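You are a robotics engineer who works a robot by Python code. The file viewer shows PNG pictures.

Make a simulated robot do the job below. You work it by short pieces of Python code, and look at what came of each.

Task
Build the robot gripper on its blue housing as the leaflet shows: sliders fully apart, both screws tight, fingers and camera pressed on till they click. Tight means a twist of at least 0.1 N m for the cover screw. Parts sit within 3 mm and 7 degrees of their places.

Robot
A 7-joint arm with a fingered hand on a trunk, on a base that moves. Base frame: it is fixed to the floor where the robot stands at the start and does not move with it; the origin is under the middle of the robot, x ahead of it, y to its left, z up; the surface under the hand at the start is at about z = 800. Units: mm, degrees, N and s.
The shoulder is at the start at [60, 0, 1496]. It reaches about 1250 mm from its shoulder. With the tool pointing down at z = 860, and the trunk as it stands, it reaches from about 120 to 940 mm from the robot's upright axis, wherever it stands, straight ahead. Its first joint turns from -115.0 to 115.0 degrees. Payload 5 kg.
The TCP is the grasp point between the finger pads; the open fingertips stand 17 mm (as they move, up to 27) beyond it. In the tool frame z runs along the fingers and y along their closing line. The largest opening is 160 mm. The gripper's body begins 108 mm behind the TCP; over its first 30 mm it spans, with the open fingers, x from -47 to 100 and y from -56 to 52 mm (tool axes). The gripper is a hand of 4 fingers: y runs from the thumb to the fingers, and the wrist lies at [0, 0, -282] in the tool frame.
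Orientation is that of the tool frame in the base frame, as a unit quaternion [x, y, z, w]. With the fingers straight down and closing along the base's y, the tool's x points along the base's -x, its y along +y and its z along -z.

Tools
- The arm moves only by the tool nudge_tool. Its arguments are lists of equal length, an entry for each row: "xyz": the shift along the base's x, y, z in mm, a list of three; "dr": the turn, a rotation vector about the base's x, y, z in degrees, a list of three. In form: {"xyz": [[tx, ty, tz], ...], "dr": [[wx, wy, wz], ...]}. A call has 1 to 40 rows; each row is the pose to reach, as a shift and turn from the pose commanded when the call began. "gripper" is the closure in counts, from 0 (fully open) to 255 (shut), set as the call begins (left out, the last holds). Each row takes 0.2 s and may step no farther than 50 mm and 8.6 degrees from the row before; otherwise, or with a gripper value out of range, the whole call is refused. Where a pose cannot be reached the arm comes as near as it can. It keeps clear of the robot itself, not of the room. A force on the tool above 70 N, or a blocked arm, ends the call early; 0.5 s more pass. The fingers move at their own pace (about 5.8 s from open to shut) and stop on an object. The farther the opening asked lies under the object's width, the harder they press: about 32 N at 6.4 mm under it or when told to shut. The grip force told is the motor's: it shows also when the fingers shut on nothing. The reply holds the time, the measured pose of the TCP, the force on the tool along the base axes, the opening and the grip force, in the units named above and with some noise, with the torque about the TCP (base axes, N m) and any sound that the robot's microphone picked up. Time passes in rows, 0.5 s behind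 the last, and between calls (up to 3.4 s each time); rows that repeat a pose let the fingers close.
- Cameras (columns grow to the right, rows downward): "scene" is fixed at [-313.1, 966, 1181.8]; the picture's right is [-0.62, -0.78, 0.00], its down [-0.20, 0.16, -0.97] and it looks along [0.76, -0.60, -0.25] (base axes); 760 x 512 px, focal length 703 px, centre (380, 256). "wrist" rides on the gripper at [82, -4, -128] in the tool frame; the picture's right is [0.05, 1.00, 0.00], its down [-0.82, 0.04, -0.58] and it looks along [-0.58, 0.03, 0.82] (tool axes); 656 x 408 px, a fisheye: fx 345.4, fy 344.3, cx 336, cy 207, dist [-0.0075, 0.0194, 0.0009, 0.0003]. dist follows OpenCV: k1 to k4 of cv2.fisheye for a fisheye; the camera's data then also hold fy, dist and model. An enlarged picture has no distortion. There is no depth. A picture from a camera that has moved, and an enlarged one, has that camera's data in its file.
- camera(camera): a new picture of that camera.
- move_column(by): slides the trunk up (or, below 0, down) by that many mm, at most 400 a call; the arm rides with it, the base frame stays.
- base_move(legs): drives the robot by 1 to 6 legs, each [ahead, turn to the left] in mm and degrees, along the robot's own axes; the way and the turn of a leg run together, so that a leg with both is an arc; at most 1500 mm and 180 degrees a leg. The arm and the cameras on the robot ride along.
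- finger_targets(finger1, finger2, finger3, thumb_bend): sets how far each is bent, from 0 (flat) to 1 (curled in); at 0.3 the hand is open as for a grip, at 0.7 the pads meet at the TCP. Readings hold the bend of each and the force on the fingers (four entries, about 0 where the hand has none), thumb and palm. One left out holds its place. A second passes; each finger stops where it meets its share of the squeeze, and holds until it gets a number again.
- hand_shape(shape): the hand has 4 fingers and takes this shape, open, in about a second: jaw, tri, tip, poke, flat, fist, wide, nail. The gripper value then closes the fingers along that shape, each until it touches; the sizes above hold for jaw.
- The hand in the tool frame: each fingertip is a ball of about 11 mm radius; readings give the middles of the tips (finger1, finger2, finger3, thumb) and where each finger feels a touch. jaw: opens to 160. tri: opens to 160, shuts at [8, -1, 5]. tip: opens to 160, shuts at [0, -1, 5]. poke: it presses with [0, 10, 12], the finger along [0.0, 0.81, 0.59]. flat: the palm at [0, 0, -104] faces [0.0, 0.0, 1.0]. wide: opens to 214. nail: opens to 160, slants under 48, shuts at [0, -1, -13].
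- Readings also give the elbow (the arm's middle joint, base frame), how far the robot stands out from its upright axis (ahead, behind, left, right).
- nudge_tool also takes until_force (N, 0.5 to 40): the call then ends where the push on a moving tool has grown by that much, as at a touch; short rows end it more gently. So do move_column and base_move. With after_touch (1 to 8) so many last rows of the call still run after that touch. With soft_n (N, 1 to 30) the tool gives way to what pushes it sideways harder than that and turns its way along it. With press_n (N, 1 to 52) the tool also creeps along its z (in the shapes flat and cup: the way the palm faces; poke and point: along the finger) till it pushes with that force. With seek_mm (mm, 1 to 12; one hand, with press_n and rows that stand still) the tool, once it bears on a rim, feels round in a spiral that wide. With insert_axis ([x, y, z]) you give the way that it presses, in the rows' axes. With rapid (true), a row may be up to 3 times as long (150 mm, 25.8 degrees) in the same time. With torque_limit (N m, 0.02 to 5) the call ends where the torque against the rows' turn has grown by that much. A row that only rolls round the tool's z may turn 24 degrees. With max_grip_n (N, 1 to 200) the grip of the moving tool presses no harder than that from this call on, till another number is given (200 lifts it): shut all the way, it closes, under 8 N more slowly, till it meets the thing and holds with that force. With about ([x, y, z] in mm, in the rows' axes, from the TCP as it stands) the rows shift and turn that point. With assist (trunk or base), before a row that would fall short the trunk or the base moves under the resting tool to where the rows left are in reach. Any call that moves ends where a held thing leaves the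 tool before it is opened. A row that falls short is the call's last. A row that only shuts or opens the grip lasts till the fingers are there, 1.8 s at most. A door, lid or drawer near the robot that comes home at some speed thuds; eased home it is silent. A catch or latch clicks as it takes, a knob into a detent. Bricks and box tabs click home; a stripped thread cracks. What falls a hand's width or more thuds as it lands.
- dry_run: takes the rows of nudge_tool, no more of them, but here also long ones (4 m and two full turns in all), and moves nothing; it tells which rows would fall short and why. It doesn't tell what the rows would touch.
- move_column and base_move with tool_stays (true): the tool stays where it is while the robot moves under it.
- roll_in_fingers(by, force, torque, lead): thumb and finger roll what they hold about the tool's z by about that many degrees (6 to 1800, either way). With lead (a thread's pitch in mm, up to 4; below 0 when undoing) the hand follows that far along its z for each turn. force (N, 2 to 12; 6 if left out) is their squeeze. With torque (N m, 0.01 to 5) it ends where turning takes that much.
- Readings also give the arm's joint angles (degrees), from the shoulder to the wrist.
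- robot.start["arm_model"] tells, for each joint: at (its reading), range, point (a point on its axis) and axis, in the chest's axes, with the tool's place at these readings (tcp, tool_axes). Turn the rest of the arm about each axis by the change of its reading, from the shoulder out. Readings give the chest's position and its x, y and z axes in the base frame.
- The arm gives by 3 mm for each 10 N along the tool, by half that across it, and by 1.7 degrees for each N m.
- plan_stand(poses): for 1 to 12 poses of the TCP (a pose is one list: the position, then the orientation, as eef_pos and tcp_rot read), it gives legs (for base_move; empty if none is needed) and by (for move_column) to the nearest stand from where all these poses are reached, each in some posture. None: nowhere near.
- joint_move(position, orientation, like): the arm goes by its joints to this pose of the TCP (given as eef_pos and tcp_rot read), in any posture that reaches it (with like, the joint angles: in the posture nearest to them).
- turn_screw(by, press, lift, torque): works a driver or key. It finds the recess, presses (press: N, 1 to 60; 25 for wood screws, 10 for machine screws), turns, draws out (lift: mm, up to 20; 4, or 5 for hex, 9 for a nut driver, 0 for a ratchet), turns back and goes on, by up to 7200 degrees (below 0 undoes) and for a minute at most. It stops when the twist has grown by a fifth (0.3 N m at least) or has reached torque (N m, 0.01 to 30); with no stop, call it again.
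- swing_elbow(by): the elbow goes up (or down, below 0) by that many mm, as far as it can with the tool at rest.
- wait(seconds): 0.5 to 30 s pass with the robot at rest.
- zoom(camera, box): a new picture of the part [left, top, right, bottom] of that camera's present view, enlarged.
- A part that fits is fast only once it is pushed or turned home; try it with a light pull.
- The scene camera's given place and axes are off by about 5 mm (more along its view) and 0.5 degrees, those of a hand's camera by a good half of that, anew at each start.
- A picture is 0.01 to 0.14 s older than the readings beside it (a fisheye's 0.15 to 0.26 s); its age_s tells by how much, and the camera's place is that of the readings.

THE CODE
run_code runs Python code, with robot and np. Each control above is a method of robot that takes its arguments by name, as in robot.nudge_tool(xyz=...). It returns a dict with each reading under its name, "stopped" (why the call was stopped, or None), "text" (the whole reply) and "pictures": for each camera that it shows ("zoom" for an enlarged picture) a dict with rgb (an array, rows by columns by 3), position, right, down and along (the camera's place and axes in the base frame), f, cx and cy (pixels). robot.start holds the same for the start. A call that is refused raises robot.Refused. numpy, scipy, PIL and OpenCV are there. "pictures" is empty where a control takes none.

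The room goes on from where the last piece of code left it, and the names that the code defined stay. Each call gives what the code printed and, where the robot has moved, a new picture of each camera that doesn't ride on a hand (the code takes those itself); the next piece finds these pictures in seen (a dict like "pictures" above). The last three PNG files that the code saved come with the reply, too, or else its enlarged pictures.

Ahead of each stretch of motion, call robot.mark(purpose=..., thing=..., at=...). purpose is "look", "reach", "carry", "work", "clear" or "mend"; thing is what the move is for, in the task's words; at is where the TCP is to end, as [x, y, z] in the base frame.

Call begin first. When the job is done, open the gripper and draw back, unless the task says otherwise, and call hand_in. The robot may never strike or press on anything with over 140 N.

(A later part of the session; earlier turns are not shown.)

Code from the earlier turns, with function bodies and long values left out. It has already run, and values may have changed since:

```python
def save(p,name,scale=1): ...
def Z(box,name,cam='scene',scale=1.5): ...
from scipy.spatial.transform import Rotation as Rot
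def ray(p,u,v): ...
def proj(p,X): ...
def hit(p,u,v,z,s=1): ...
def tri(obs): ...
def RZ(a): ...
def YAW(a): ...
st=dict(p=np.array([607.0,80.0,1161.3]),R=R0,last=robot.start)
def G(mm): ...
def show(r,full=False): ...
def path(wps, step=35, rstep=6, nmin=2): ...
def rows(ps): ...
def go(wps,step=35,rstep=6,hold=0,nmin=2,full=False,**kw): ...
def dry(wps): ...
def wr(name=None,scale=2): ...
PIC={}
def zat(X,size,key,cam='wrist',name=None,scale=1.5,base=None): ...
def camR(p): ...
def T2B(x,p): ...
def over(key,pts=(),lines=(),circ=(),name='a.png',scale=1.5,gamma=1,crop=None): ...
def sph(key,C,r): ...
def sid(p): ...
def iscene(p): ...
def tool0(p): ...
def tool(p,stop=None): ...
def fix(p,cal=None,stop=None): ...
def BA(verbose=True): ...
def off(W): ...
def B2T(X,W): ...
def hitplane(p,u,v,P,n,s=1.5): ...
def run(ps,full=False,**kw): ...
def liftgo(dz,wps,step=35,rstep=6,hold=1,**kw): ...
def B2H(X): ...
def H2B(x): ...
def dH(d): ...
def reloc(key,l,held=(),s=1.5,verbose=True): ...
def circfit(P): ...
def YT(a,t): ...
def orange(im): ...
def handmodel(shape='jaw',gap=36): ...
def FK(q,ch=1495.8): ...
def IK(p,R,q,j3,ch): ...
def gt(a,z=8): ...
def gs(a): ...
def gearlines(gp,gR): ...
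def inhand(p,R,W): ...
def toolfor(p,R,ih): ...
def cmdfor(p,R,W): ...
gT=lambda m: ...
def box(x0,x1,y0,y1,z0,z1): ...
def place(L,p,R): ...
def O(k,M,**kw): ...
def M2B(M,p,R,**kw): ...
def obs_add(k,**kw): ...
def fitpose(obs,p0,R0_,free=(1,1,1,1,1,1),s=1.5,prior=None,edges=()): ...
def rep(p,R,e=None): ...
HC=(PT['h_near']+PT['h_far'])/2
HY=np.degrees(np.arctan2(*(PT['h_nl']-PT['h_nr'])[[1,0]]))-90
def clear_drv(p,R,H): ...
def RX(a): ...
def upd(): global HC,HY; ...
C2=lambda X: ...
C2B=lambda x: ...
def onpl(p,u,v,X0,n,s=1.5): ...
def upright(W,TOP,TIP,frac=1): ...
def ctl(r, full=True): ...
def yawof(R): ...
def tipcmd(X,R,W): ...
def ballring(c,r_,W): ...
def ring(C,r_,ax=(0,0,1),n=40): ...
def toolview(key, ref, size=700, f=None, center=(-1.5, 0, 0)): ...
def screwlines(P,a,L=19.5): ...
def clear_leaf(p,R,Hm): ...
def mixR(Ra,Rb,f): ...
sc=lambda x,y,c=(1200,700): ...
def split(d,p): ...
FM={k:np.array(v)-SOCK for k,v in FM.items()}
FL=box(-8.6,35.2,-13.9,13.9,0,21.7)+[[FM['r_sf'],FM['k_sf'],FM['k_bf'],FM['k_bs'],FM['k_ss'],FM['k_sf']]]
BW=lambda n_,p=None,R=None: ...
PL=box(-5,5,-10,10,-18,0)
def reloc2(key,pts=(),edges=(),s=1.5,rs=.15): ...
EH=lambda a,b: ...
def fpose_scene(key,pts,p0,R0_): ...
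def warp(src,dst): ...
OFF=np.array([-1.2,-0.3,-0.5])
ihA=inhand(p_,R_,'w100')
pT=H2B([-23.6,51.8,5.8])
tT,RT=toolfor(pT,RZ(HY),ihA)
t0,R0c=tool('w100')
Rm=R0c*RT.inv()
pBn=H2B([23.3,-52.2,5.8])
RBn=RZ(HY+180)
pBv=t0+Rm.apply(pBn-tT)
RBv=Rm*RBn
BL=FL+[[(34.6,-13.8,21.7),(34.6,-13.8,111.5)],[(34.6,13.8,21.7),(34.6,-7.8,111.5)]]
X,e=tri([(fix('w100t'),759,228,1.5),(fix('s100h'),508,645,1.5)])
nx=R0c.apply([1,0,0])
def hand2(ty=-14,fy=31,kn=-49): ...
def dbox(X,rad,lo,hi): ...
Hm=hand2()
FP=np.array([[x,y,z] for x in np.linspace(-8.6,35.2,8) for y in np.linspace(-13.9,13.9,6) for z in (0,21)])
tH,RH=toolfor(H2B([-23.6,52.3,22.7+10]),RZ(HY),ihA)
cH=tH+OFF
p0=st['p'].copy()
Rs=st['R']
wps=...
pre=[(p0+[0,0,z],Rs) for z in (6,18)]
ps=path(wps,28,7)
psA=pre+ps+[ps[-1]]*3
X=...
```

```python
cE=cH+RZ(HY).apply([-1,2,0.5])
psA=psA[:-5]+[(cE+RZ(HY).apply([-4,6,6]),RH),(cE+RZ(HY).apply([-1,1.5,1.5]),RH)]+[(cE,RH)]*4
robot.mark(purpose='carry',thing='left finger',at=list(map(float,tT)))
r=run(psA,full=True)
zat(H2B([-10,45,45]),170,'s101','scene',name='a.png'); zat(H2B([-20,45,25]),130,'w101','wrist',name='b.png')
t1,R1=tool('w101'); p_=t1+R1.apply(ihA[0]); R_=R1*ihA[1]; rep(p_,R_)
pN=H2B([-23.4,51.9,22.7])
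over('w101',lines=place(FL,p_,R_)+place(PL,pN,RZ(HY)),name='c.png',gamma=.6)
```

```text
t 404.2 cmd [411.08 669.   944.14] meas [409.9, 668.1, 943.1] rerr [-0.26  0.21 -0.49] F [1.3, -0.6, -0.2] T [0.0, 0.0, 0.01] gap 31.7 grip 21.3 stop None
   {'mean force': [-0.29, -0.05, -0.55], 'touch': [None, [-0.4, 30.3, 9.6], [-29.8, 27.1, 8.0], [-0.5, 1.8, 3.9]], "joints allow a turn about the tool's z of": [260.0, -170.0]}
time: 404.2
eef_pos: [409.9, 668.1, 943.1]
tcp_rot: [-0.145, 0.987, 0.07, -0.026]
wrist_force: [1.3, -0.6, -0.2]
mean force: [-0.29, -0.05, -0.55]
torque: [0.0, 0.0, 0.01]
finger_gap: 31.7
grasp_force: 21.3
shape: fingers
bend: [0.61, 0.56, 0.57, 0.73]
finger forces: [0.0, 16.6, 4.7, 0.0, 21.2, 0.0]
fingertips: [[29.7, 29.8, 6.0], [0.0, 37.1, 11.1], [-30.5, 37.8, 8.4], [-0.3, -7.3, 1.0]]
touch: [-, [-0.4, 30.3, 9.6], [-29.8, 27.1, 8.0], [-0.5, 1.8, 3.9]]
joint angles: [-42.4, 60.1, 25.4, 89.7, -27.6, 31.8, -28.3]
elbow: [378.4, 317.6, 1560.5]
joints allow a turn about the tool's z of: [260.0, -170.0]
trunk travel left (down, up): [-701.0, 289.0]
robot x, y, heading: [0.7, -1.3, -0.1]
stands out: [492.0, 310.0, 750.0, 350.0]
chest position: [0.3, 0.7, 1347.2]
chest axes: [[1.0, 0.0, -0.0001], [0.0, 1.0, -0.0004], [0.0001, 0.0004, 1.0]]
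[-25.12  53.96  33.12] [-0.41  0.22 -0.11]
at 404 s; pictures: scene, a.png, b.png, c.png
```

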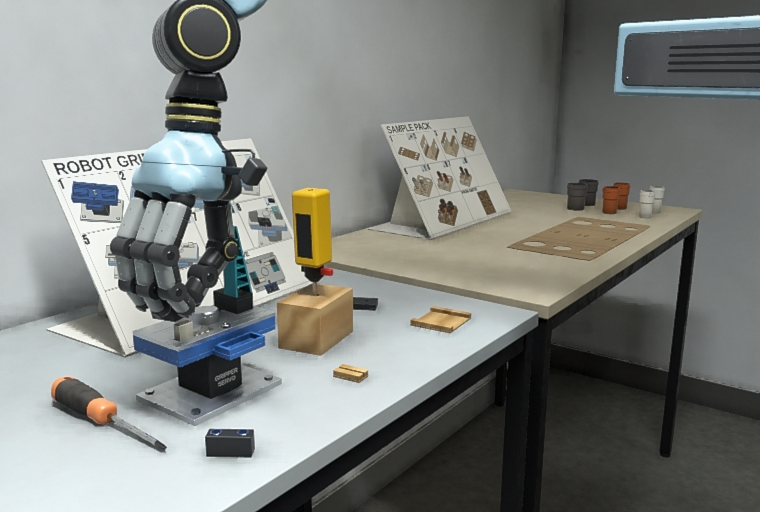

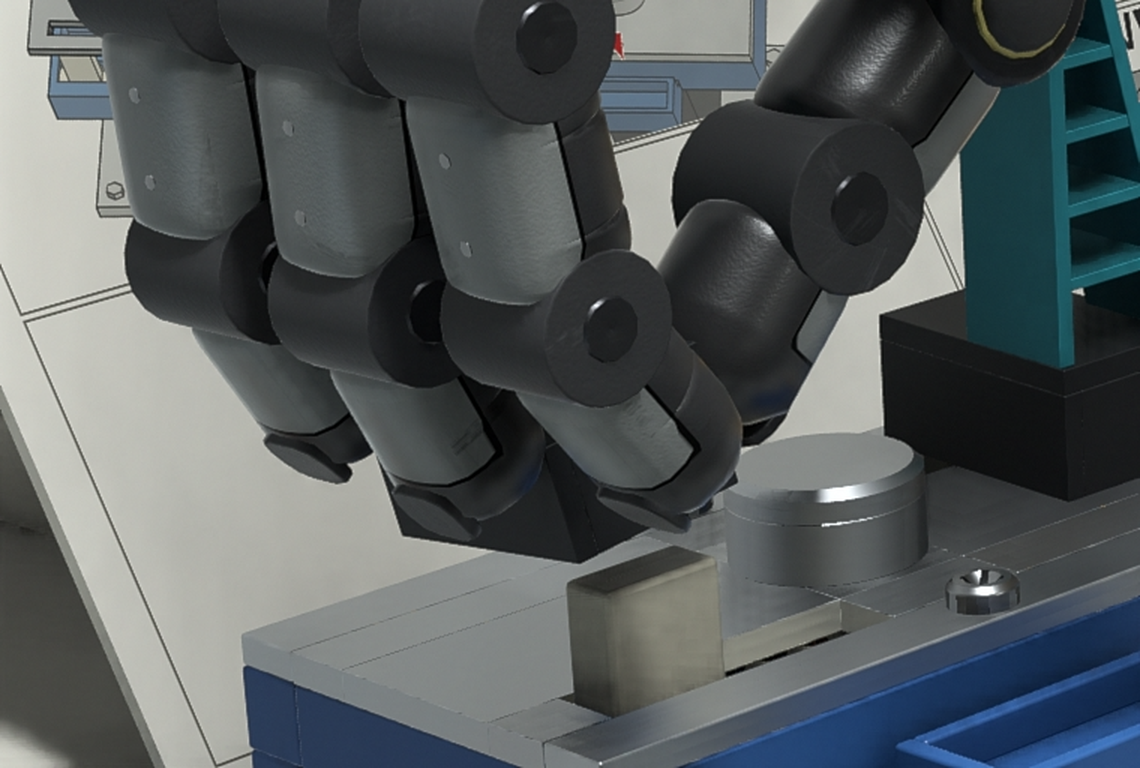

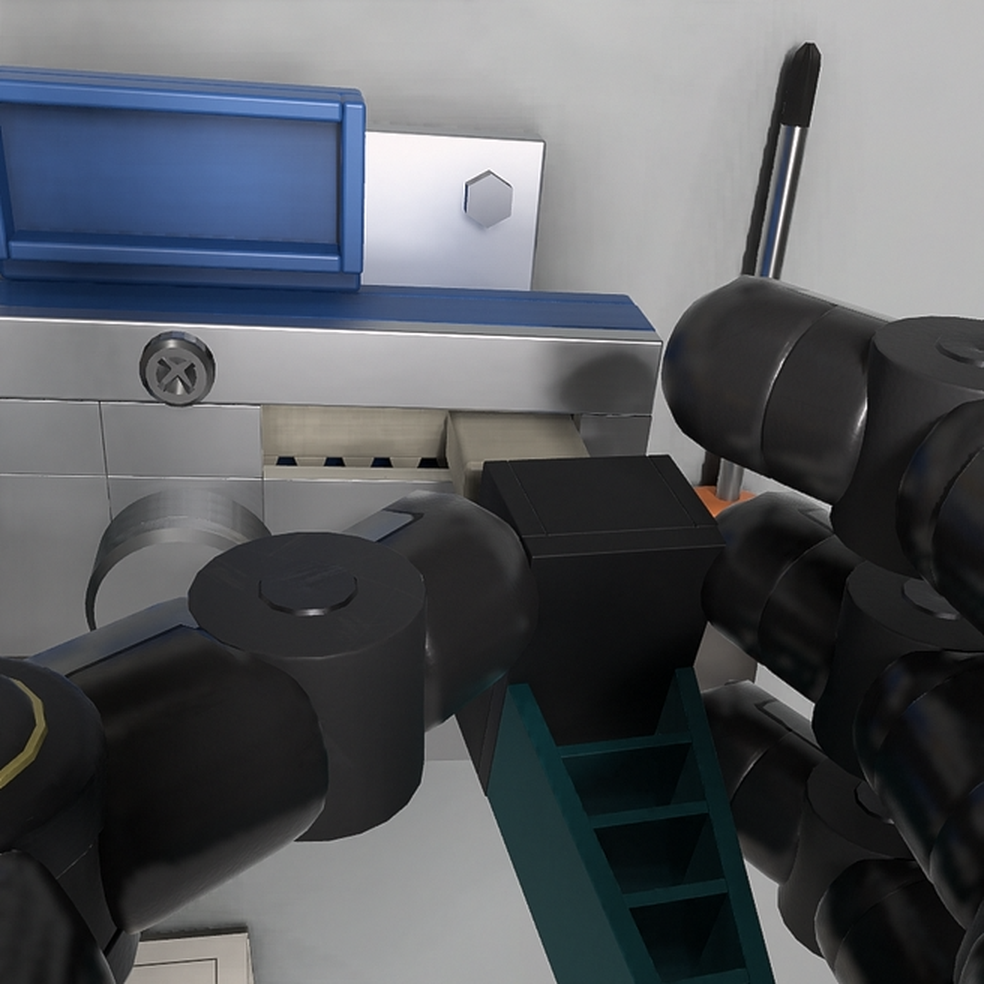

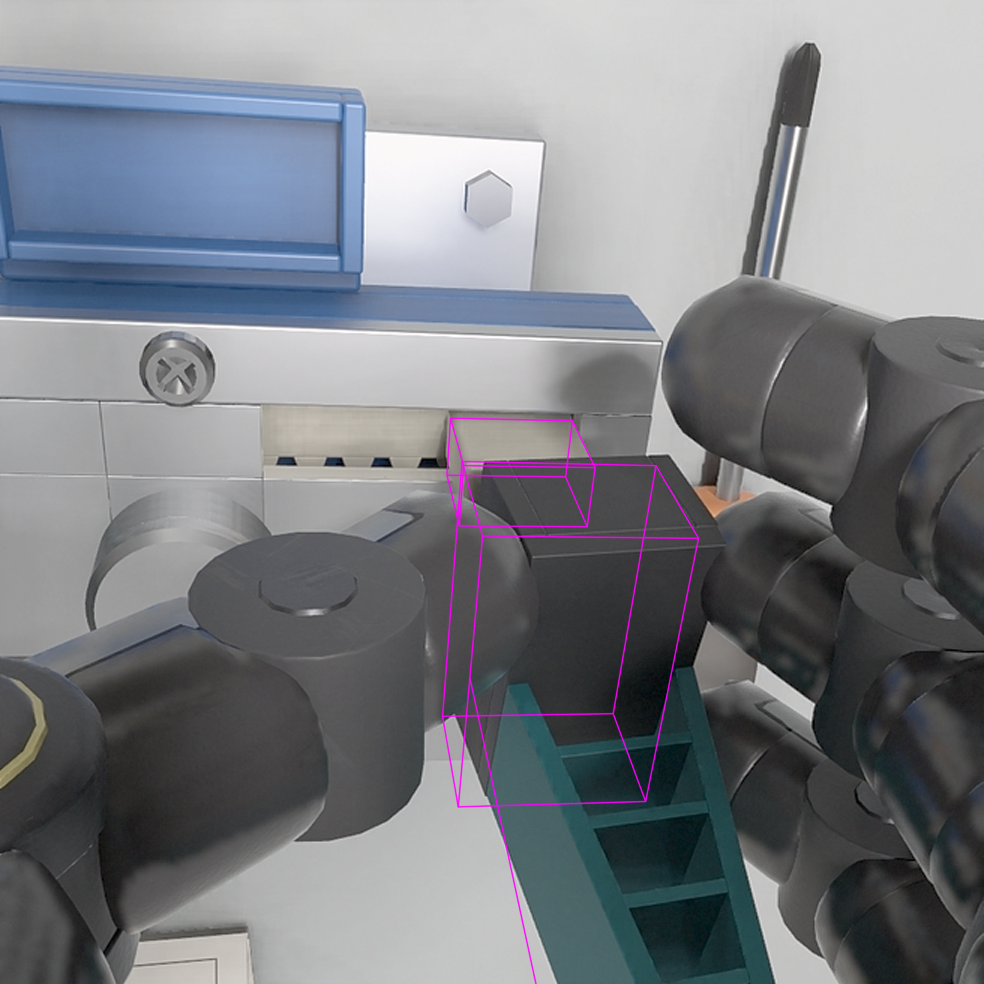

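```python
obs=O('w101',FM,b_sf=(484,462),b_ss=(668,455),t_ss=(725,546),r_sf=(509,685),t_bf=(488,795))+O('s101',FM,b_ss=(580,563),b_bs=(402,536),b_sf=(737,486))
p_,R_,e=fitpose(obs,p_,R_); rep(p_,R_,e)
ihA=inhand(p_,R_,'w101'); print(ihA[0],ihA[1].as_euler('ZYX',degrees=True))
for t in r['fingertips']: print('tip',R_.inv().apply(T2B(t,'w101')-p_))
for t in r['touch']:
    if t: print('touch',R_.inv().apply(T2B(t,'w101')-p_))
zat(T2B([-15,15,-35],'w101'),125,'w101b','wrist')
over('w101b',lines=place(BL,p_,R_),name='a.png',gamma=.6)
over('w101',lines=place(BL,p_,R_),name='b.png',gamma=.6)
over('s101',lines=place(BL,p_,R_),name='c.png',gamma=.6)
```

```text
[-25.9   56.22  31.93] [-1.75  7.54 -8.52] [0.16 0.11 0.67 0.36 0.36 0.17 0.41 0.26]
[ 0.49 10.88 24.62] [-175.61   -5.24  163.11]
tip [-32.15  11.34  19.91]
tip [-2.75 21.18 20.36]
tip [27.23 22.5  26.47]
tip [  0.01 -24.18  17.45]
touch [-1.97 14.27 19.91]
touch [27.32 12.12 23.74]
touch [ -0.22 -14.63  17.29]
at 404 s; pictures: a.png, b.png, c.png
```

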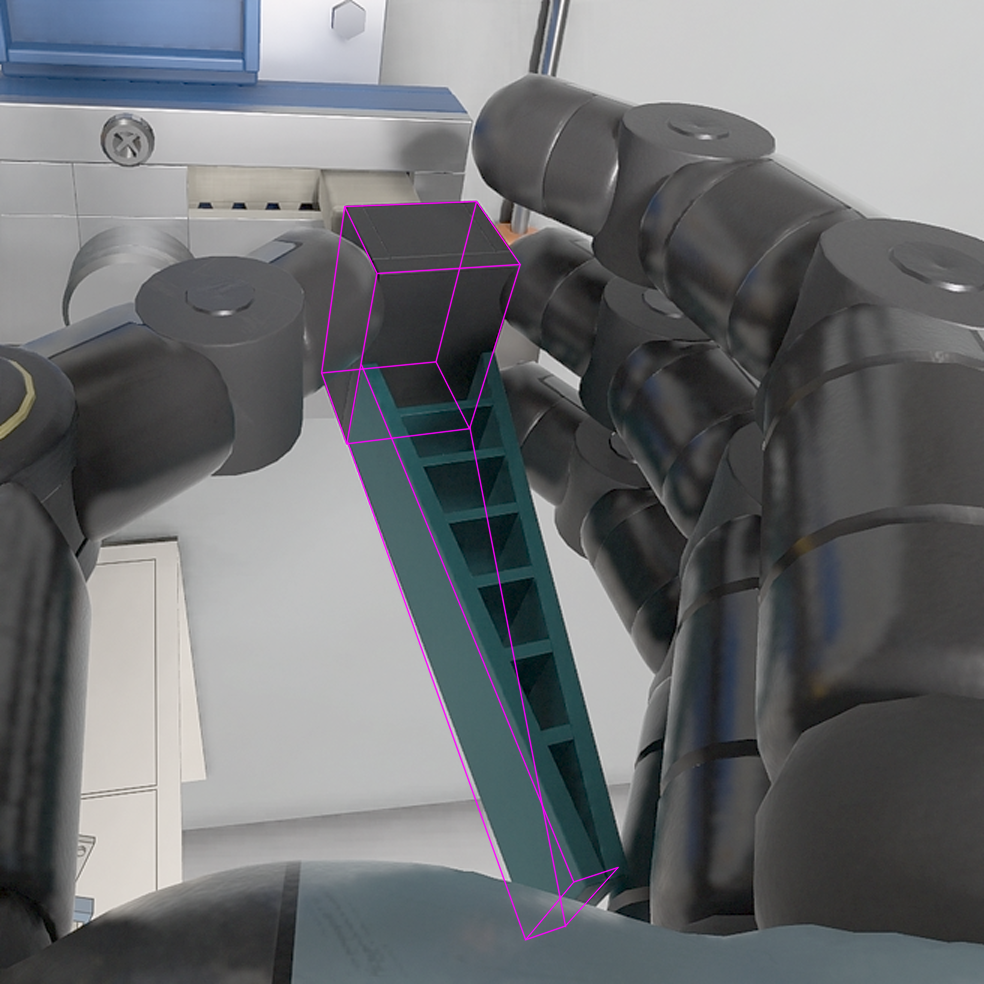

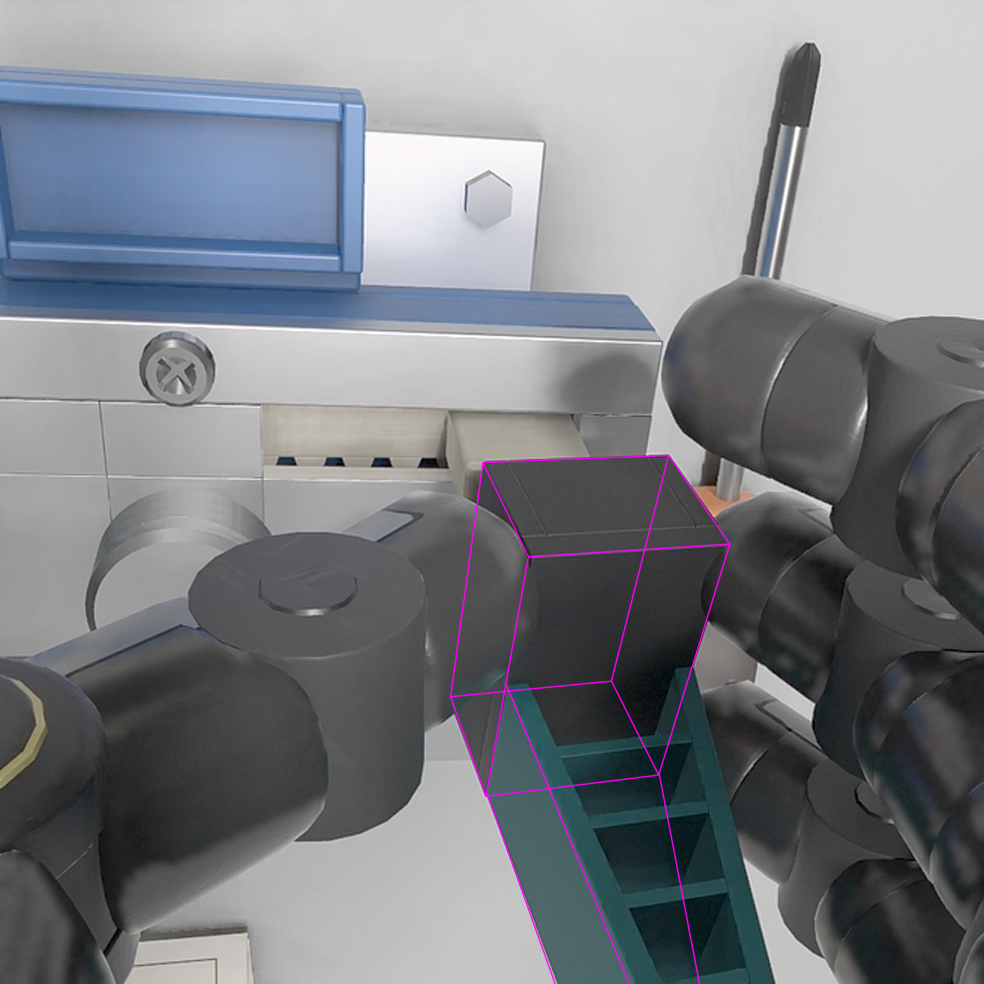

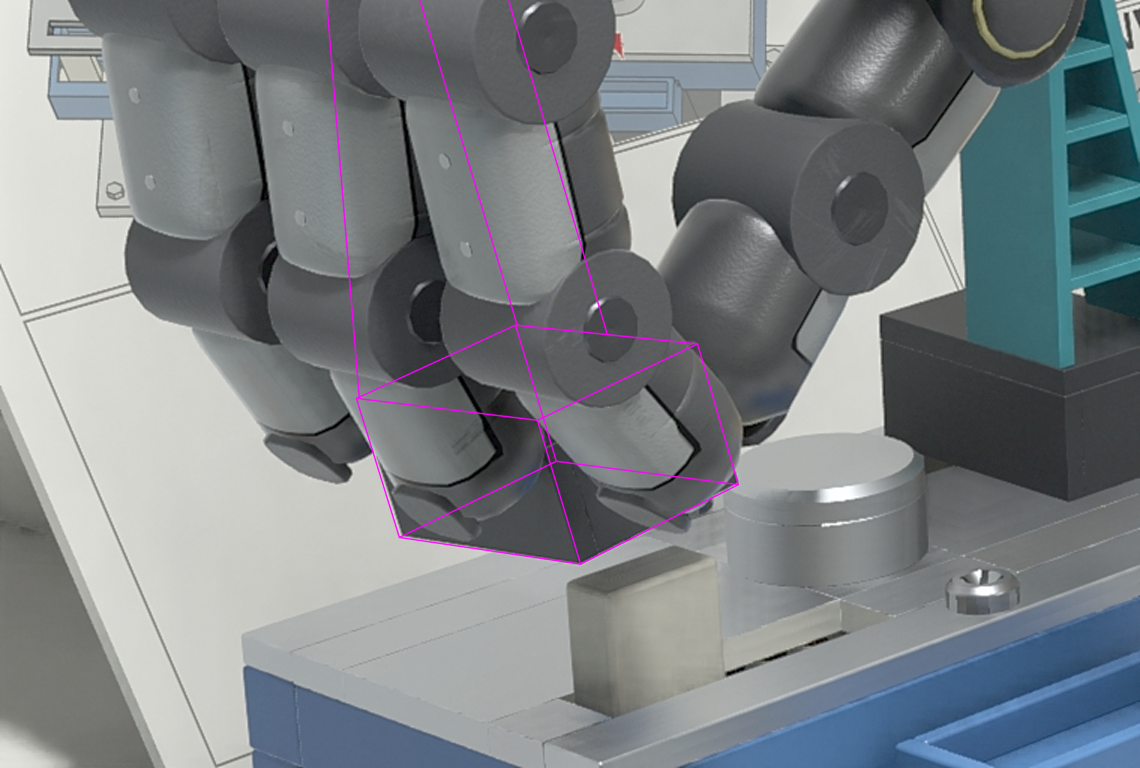

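```python
def which(X,rad,lo,hi):
    lo,hi=np.array(lo,float),np.array(hi,float); h=RZ(-HY).apply(X-HC)
    d=np.linalg.norm(np.maximum(0,np.maximum(lo-h,h-hi)),axis=1)-rad; i=d.argmin(); return round(d[i],1),Hm[i,:3].round(0).tolist()
for Z in (31,23,15,10,6):
    t_,Rt_=toolfor(H2B([-23.6,51.9,Z]),RZ(HY),ihA); X=t_+Rt_.apply(Hm[:,:3])
    print(Z,B2H(t_),'blade',which(X,Hm[:,3],(-11.5,-45,5),(11,-38.3,117.5)),'knob',which(X,Hm[:,3],(-13,-13,5),(13,13,19.5)),'cover',which(X,Hm[:,3],(-42,-75,0),(42,75,5)))
    print('   knuckle',B2H(t_+Rt_.apply([-15,-49,-50])),'thenar',B2H(t_+Rt_.apply([-25,-50,-112])),'thumb',B2H(t_+Rt_.apply([0,-10,2])))
zat(T2B([0,-30,-80],'w101'),200,'s101h','scene',name='a.png')
zat(H2B([-23,52,25]),60,'w101c','wrist',name='b.png')
```

```text
31 [-24.53  34.4   51.44] blade (np.float64(0.2), [-4.0, -49.0, -50.0]) knob (np.float64(14.0), [-4.0, -14.0, 4.0]) cover (np.float64(25.2), [4.0, -14.0, 4.0])
   knuckle [-10.47 -26.21  86.85] thenar [ -6.12 -44.64 146.74] thumb [-23.59  25.42  46.7 ]
23 [-24.53  34.4   43.44] blade (np.float64(0.2), [-4.0, -49.0, -50.0]) knob (np.float64(7.0), [-4.0, -14.0, 4.0]) cover (np.float64(17.2), [4.0, -14.0, 4.0])
   knuckle [-10.47 -26.21  78.85] thenar [ -6.12 -44.64 138.74] thumb [-23.59  25.42  38.7 ]
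15 [-24.53  34.4   35.44] blade (np.float64(0.2), [-4.0, -49.0, -50.0]) knob (np.float64(1.1), [-4.0, -14.0, 4.0]) cover (np.float64(9.2), [4.0, -14.0, 4.0])
   knuckle [-10.47 -26.21  70.85] thenar [ -6.12 -44.64 130.74] thumb [-23.59  25.42  30.7 ]
10 [-24.53  34.4   30.44] blade (np.float64(0.2), [-4.0, -49.0, -50.0]) knob (np.float64(-1.4), [-4.0, -16.0, -1.0]) cover (np.float64(4.2), [4.0, -14.0, 4.0])
   knuckle [-10.47 -26.21  65.85] thenar [ -6.12 -44.64 125.74] thumb [-23.59  25.42  25.7 ]
6 [-24.53  34.4   26.44] blade (np.float64(-0.9), [-27.0, -47.0, -116.0]) knob (np.float64(-3.5), [-4.0, -16.0, -1.0]) cover (np.float64(0.2), [4.0, -14.0, 4.0])
   knuckle [-10.47 -26.21  61.85] thenar [ -6.12 -44.64 121.74] thumb [-23.59  25.42  21.7 ]
at 404 s; pictures: a.png, b.png
```

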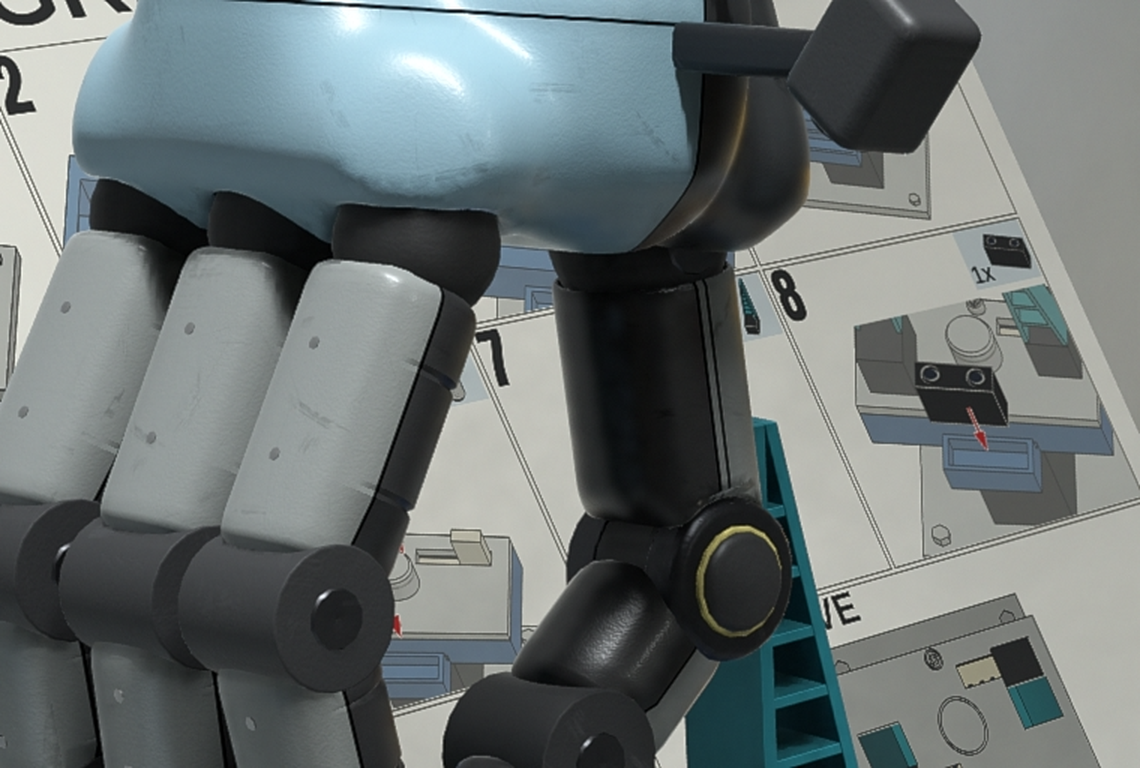

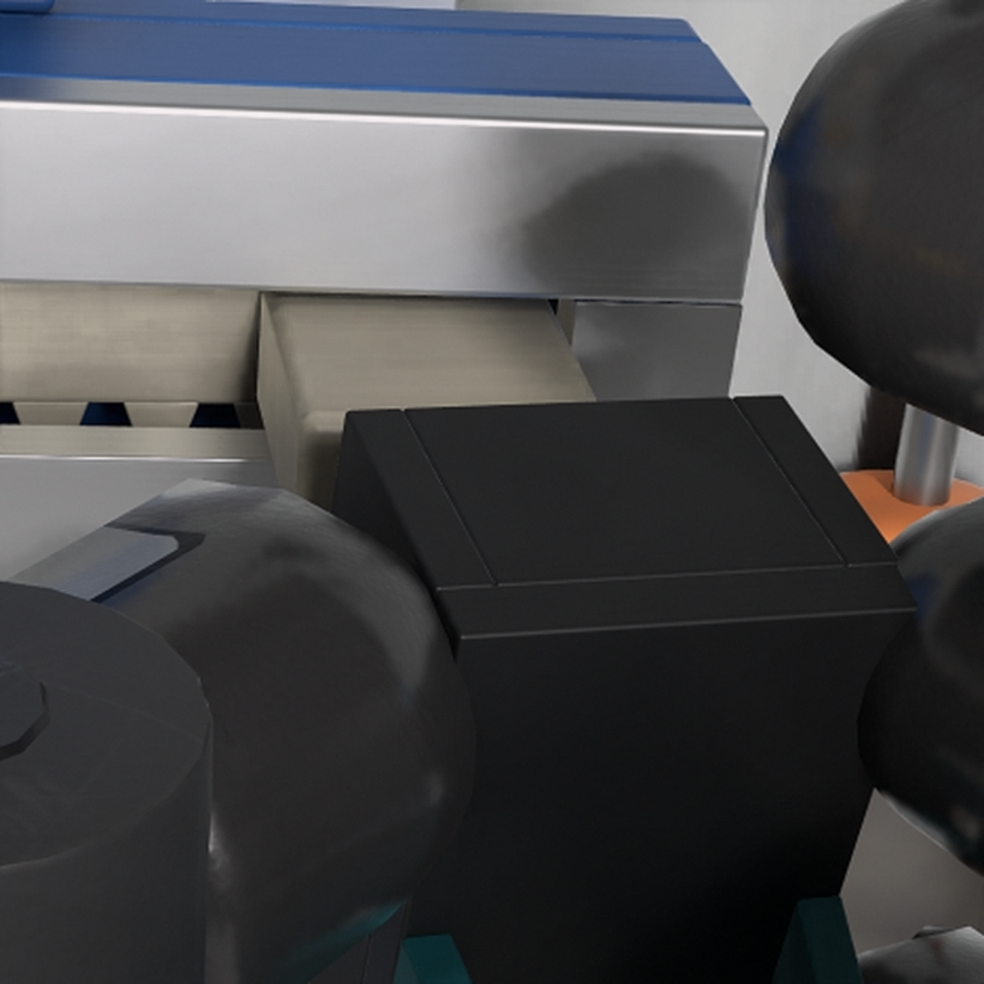

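```python
F=fix('s96p'); Q=[hit(F,u,v,HC[2]+5,1.5) for u,v in [(521,539),(872,356),(955,382),(500,611),(412,579)]]
reloc2('w101',pts=[('w101c',Q[0],577,301),('w101',Q[1],263,479),('w101',Q[2],261,405),('w101c',Q[3],768,128),('w101c',Q[4],742,304),('w101',H2B([-72,28.1,-6.2]),366,104)])
zat(H2B([-18,52,25]),90,'s101c','scene',name='a.png')
E=[('s96p',[(4.7,9.7,0),(4.7,9.7,-18)],447.5,340),('s96p',[(4.7,9.7,0),(4.7,9.7,-18)],459,512),('s96p',[(-4.7,-9.7,0),(-4.7,-9.7,-18)],680.5,300),('s96p',[(-4.7,-9.7,0),(-4.7,-9.7,-18)],692,470),
   ('w101c',[(-4.2,10,0),(-4.2,10,-18)],549,301),('w101c',[(-4.2,10,0),(-4.2,10,-18)],596,400),('w101c',[(-4.7,-9.7,0),(-4.7,-9.7,-18)],272,300),('w101c',[(-4.7,-9.7,0),(-4.7,-9.7,-18)],302,408)]
pN,RN,e=fitpose([('w101c',(-4.6,-9.6,-.4),306,415),('s96p',(-4.6,9.6,-.4),511,354)],pN,RZ(HY),free=(1,1,1,0,0,0),edges=E); rep(pN,RN,e)
obs=O('w101c',FM,b_sf=(346,411),b_ss=(781,395),t_ss=(917,608),t_sf=(461,637),m_sf=(437,589),m_ss=(893,564))+O('w101',FM,r_sf=(509,685),t_bf=(488,795))+O('s101',FM,b_ss=(580,563),b_bs=(402,536),b_sf=(737,486))
E2=[('w101b',[(12.7,-13.8,22),(12.7,-13.8,111)],568,870),('w101b',[(34.6,-13.8,22),(34.6,-13.8,111)],511,880)]
p_,R_,e=fitpose(obs,p_,R_,edges=E2); rep(p_,R_,e)
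ihA=inhand(p_,R_,'w101'); print(ihA[0],ihA[1].as_euler('ZYX',degrees=True))
over('w101c',lines=place(BL,p_,R_)+place(PL,pN,RN),name='b.png',gamma=.6)
over('w101b',lines=place(BL,p_,R_),name='c.png',gamma=.6)
```

```text
reloc [-0.17  0.17  0.31  0.02  0.02  0.15] res [0.22 0.36 0.21 0.42 0.14 0.39] [] cmd-tool [-0.61 -0.04 -0.75]
[-23.9   52.36  22.6 ] [0. 0. 0.] [ 0.15  0.07 -0.13  0.01  0.13  0.16  0.12  0.04 -0.08 -0.11]
[-26.11  56.47  32.14] [-1.75  7.79 -8.84] [ 0.16  0.11  0.61  0.31  0.32  0.26  0.26  0.26  0.11  0.52  0.39  0.52 -0.47]
[ 0.53 10.9  24.74] [-175.43   -5.44  162.77]
at 404 s; pictures: a.png, b.png, c.png
```

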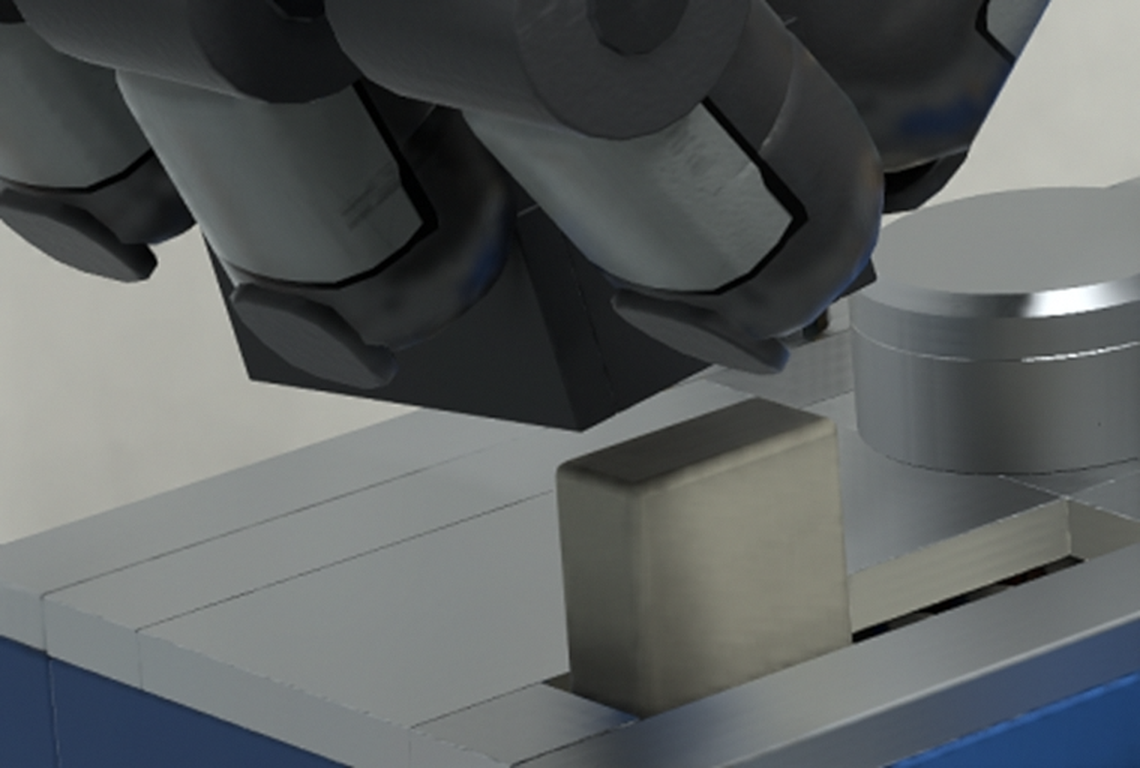

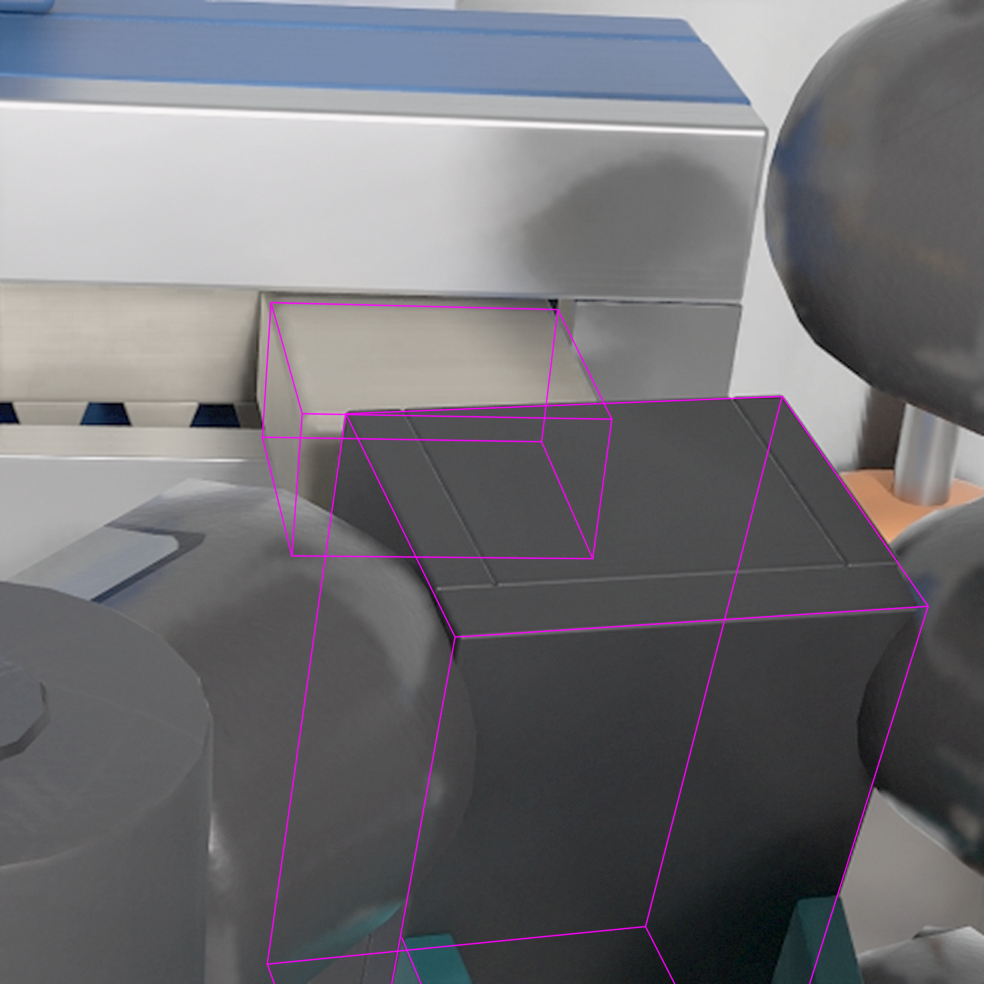

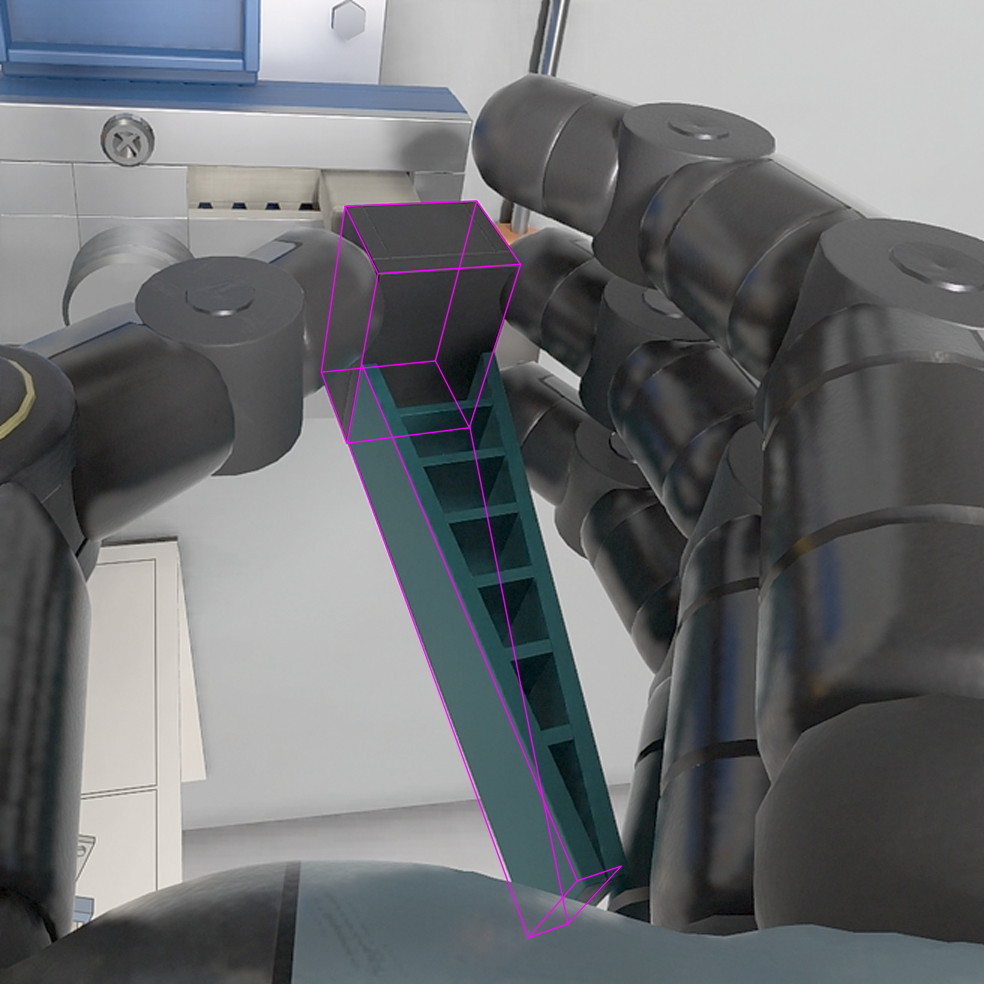

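```python
RX=lambda a:Rot.from_euler('x',a,degrees=True)
tgt=H2B([-24.4,52.5,26.2]); Rp=RZ(HY)*RX(-5)
t_,Rt_=toolfor(tgt,Rp,ihA); X=t_+Rt_.apply(Hm[:,:3]); print(which(X,Hm[:,3],(-11.5,-45,5),(11,-38.3,117.5)))
pc,Rc=cmdfor(t_,Rt_,'w101'); print(RZ(-HY).apply(pc-st['p']),np.degrees((Rc*st['R'].inv()).magnitude()))
p0=st['p'].copy(); Rs=st['R']
r=run([(p0+(pc-p0)*f,mixR(Rs,Rc,f)) for f in (.15,.4,.65,.86,.97,1,1,1,1)],until_force=3,full=True)
zat(H2B([-18,52,25]),90,'s102','scene'); zat(H2B([-23,52,30]),70,'w102','wrist'); zat(T2B([-15,15,-35],'w102'),125,'w102b','wrist')
t1,R1=tool('w102'); p_=t1+R1.apply(ihA[0]); R_=R1*ihA[1]; rep(p_,R_)
over('s102',lines=place(FL,p_,R_)+place(PL,pN,RN),name='a.png',gamma=.6)
over('w102',lines=place(FL,p_,R_)+place(PL,pN,RN),pts=Q,name='b.png',gamma=.6)
over('w102b',lines=place(BL,p_,R_),name='c.png',gamma=.6)
```

```text
(np.float64(5.0), [-4.0, -49.0, -50.0])
[-0.97 -5.41 -6.86] 8.801497983017764
t 406.2 cmd [411.55 663.52 937.27] meas [412.1, 663.6, 939.0] rerr [-0.14  0.14 -0.34] F [-0.7, 0.4, -0.4] T [-0.02, -0.02, 0.0] gap 31.7 grip 21.1 stop None
   {'mean force': [0.06, 0.08, -0.72], 'touch': [None, [-0.3, 29.6, 9.1], [-29.8, 28.0, 8.3], [-0.3, 1.8, 4.3]], "joints allow a turn about the tool's z of": [280.0, -180.0]}
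time: 406.2
eef_pos: [412.1, 663.6, 939.0]
tcp_rot: [-0.164, 0.98, 0.11, 0.038]
wrist_force: [-0.7, 0.4, -0.4]
mean force: [0.06, 0.08, -0.72]
torque: [-0.02, -0.02, 0.0]
finger_gap: 31.7
grasp_force: 21.1
shape: fingers
bend: [0.61, 0.56, 0.57, 0.73]
finger forces: [0.0, 16.6, 4.7, 0.0, 21.2, 0.0]
fingertips: [[29.7, 29.8, 6.0], [0.0, 37.1, 11.1], [-30.5, 37.8, 8.4], [-0.3, -7.3, 1.0]]
touch: [-, [-0.3, 29.6, 9.1], [-29.8, 28.0, 8.3], [-0.3, 1.8, 4.3]]
joint angles: [-47.1, 56.6, 18.1, 97.0, -32.3, 17.9, -23.2]
elbow: [346.7, 333.4, 1588.1]
joints allow a turn about the tool's z of: [280.0, -180.0]
trunk travel left (down, up): [-701.0, 289.0]
robot x, y, heading: [0.7, -1.3, -0.1]
stands out: [461.0, 310.0, 739.0, 350.0]
chest position: [0.2, 0.7, 1347.2]
chest axes: [[1.0, 0.0, 0.0], [0.0, 1.0, -0.0004], [0.0, 0.0004, 1.0]]
[-23.22  52.47  26.81] [-0.22 -0.2  -4.94]
at 406 s; pictures: scene, a.png, b.png, c.png
```

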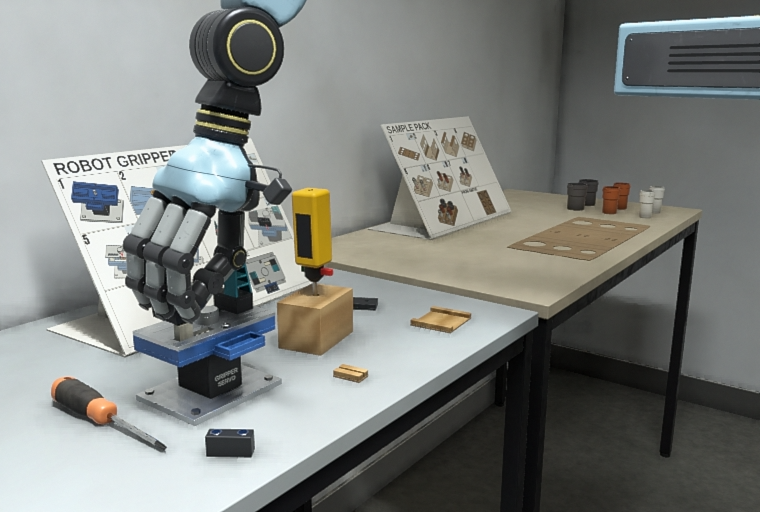

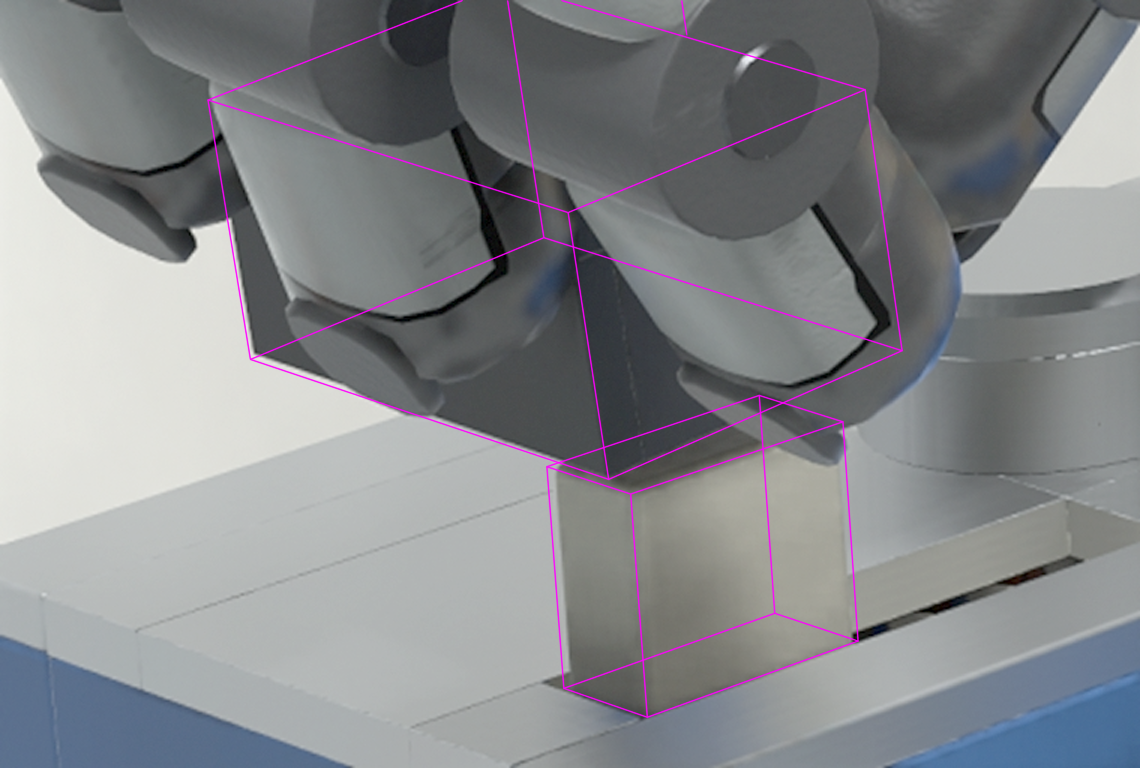

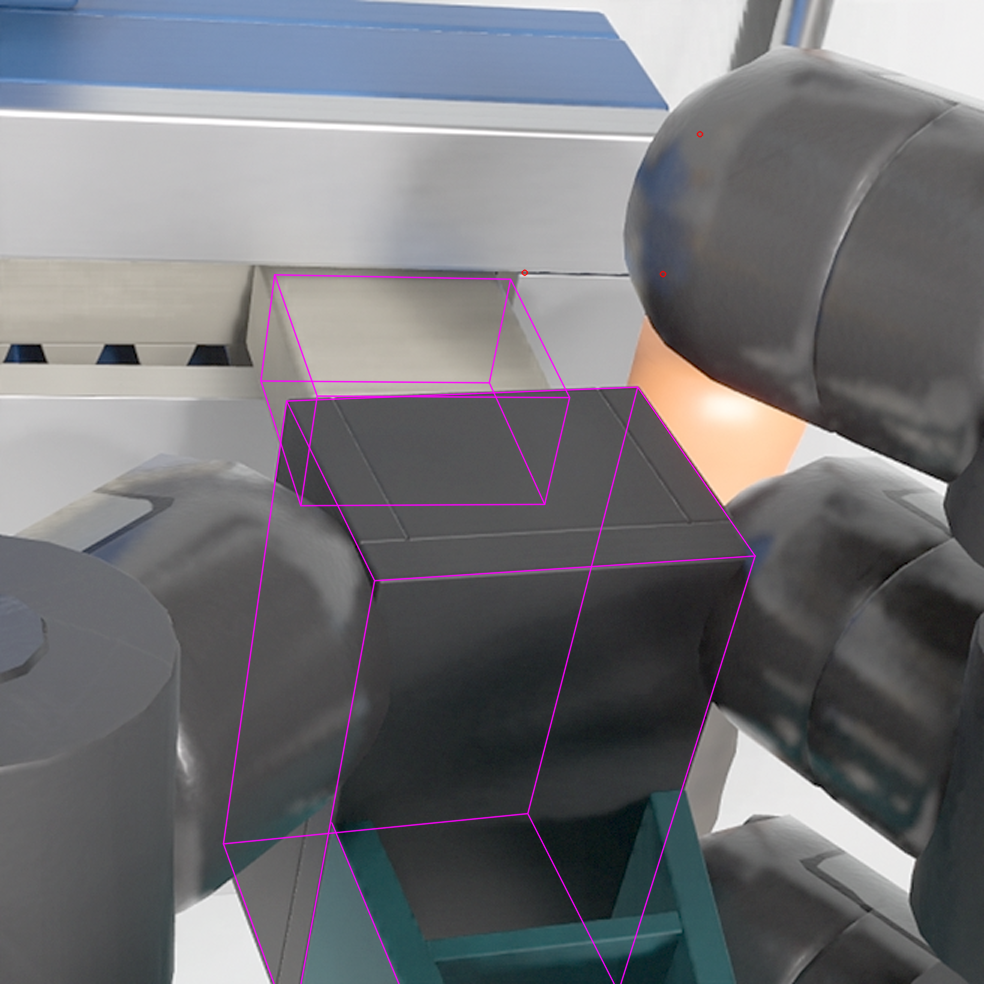

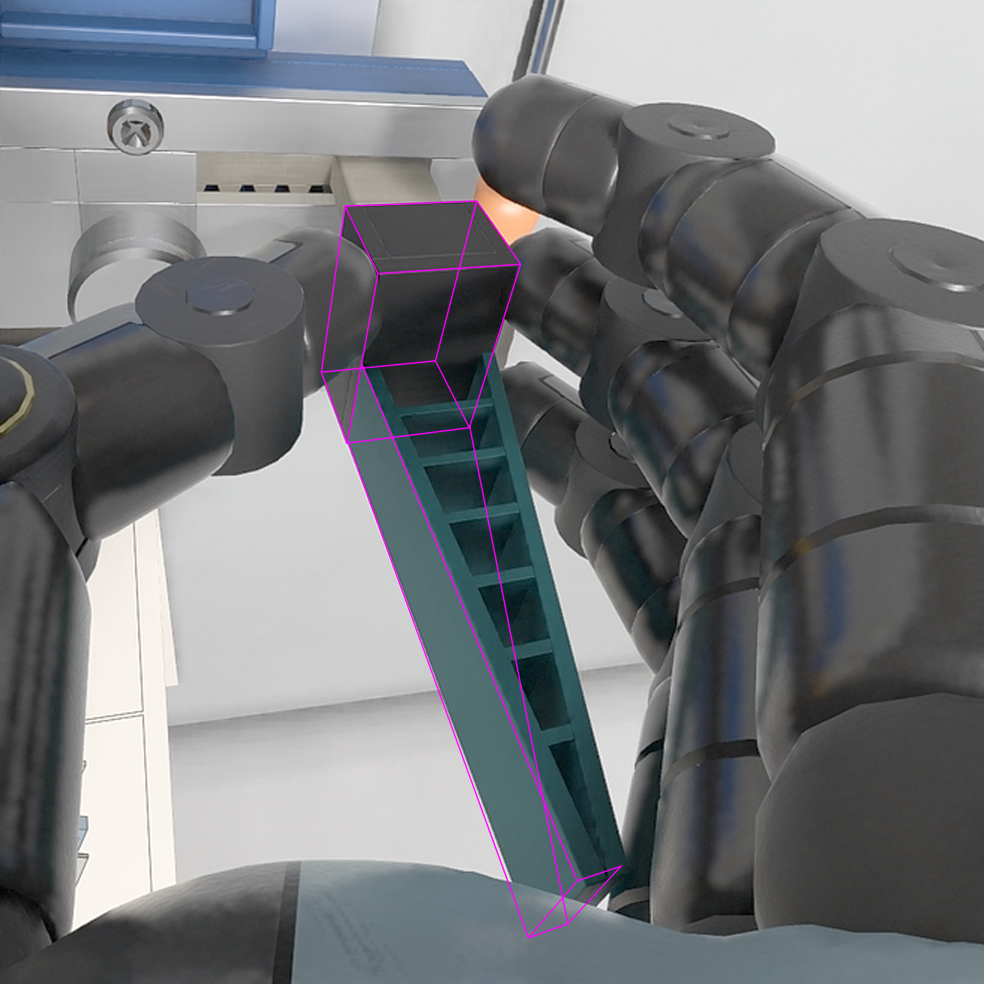

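```python
save(PIC['s102'],'a.png',1.5); over('s102',name='a.png',gamma=.5)
hp=lambda k: ihA[0]+ihA[1].apply(FM[k])
reloc('w102',[('w102',Q[0],519,272),('w102b',Q[2],197,152),('w102b',Q[1],198,203)],held=[('s102',hp('b_ss'),609,477),('s102',hp('b_bs'),253,353)])
t1,R1=tool('w102'); p_=t1+R1.apply(ihA[0]); R_=R1*ihA[1]; rep(p_,R_)
over('w102',lines=place(FL,p_,R_)+place(PL,pN,RN),pts=Q,name='b.png',gamma=1)
```

```text
reloc [-0.32  0.12  0.53 -0.   -0.05  0.01] res [0.12 0.31 0.09 0.21 0.25] tool [412.86 663.9  939.14] cmd-tool [-1.31 -0.38 -1.87]
[-23.48  52.66  27.34] [-0.21 -0.25 -4.96]
at 406 s; pictures: a.png, b.png
```

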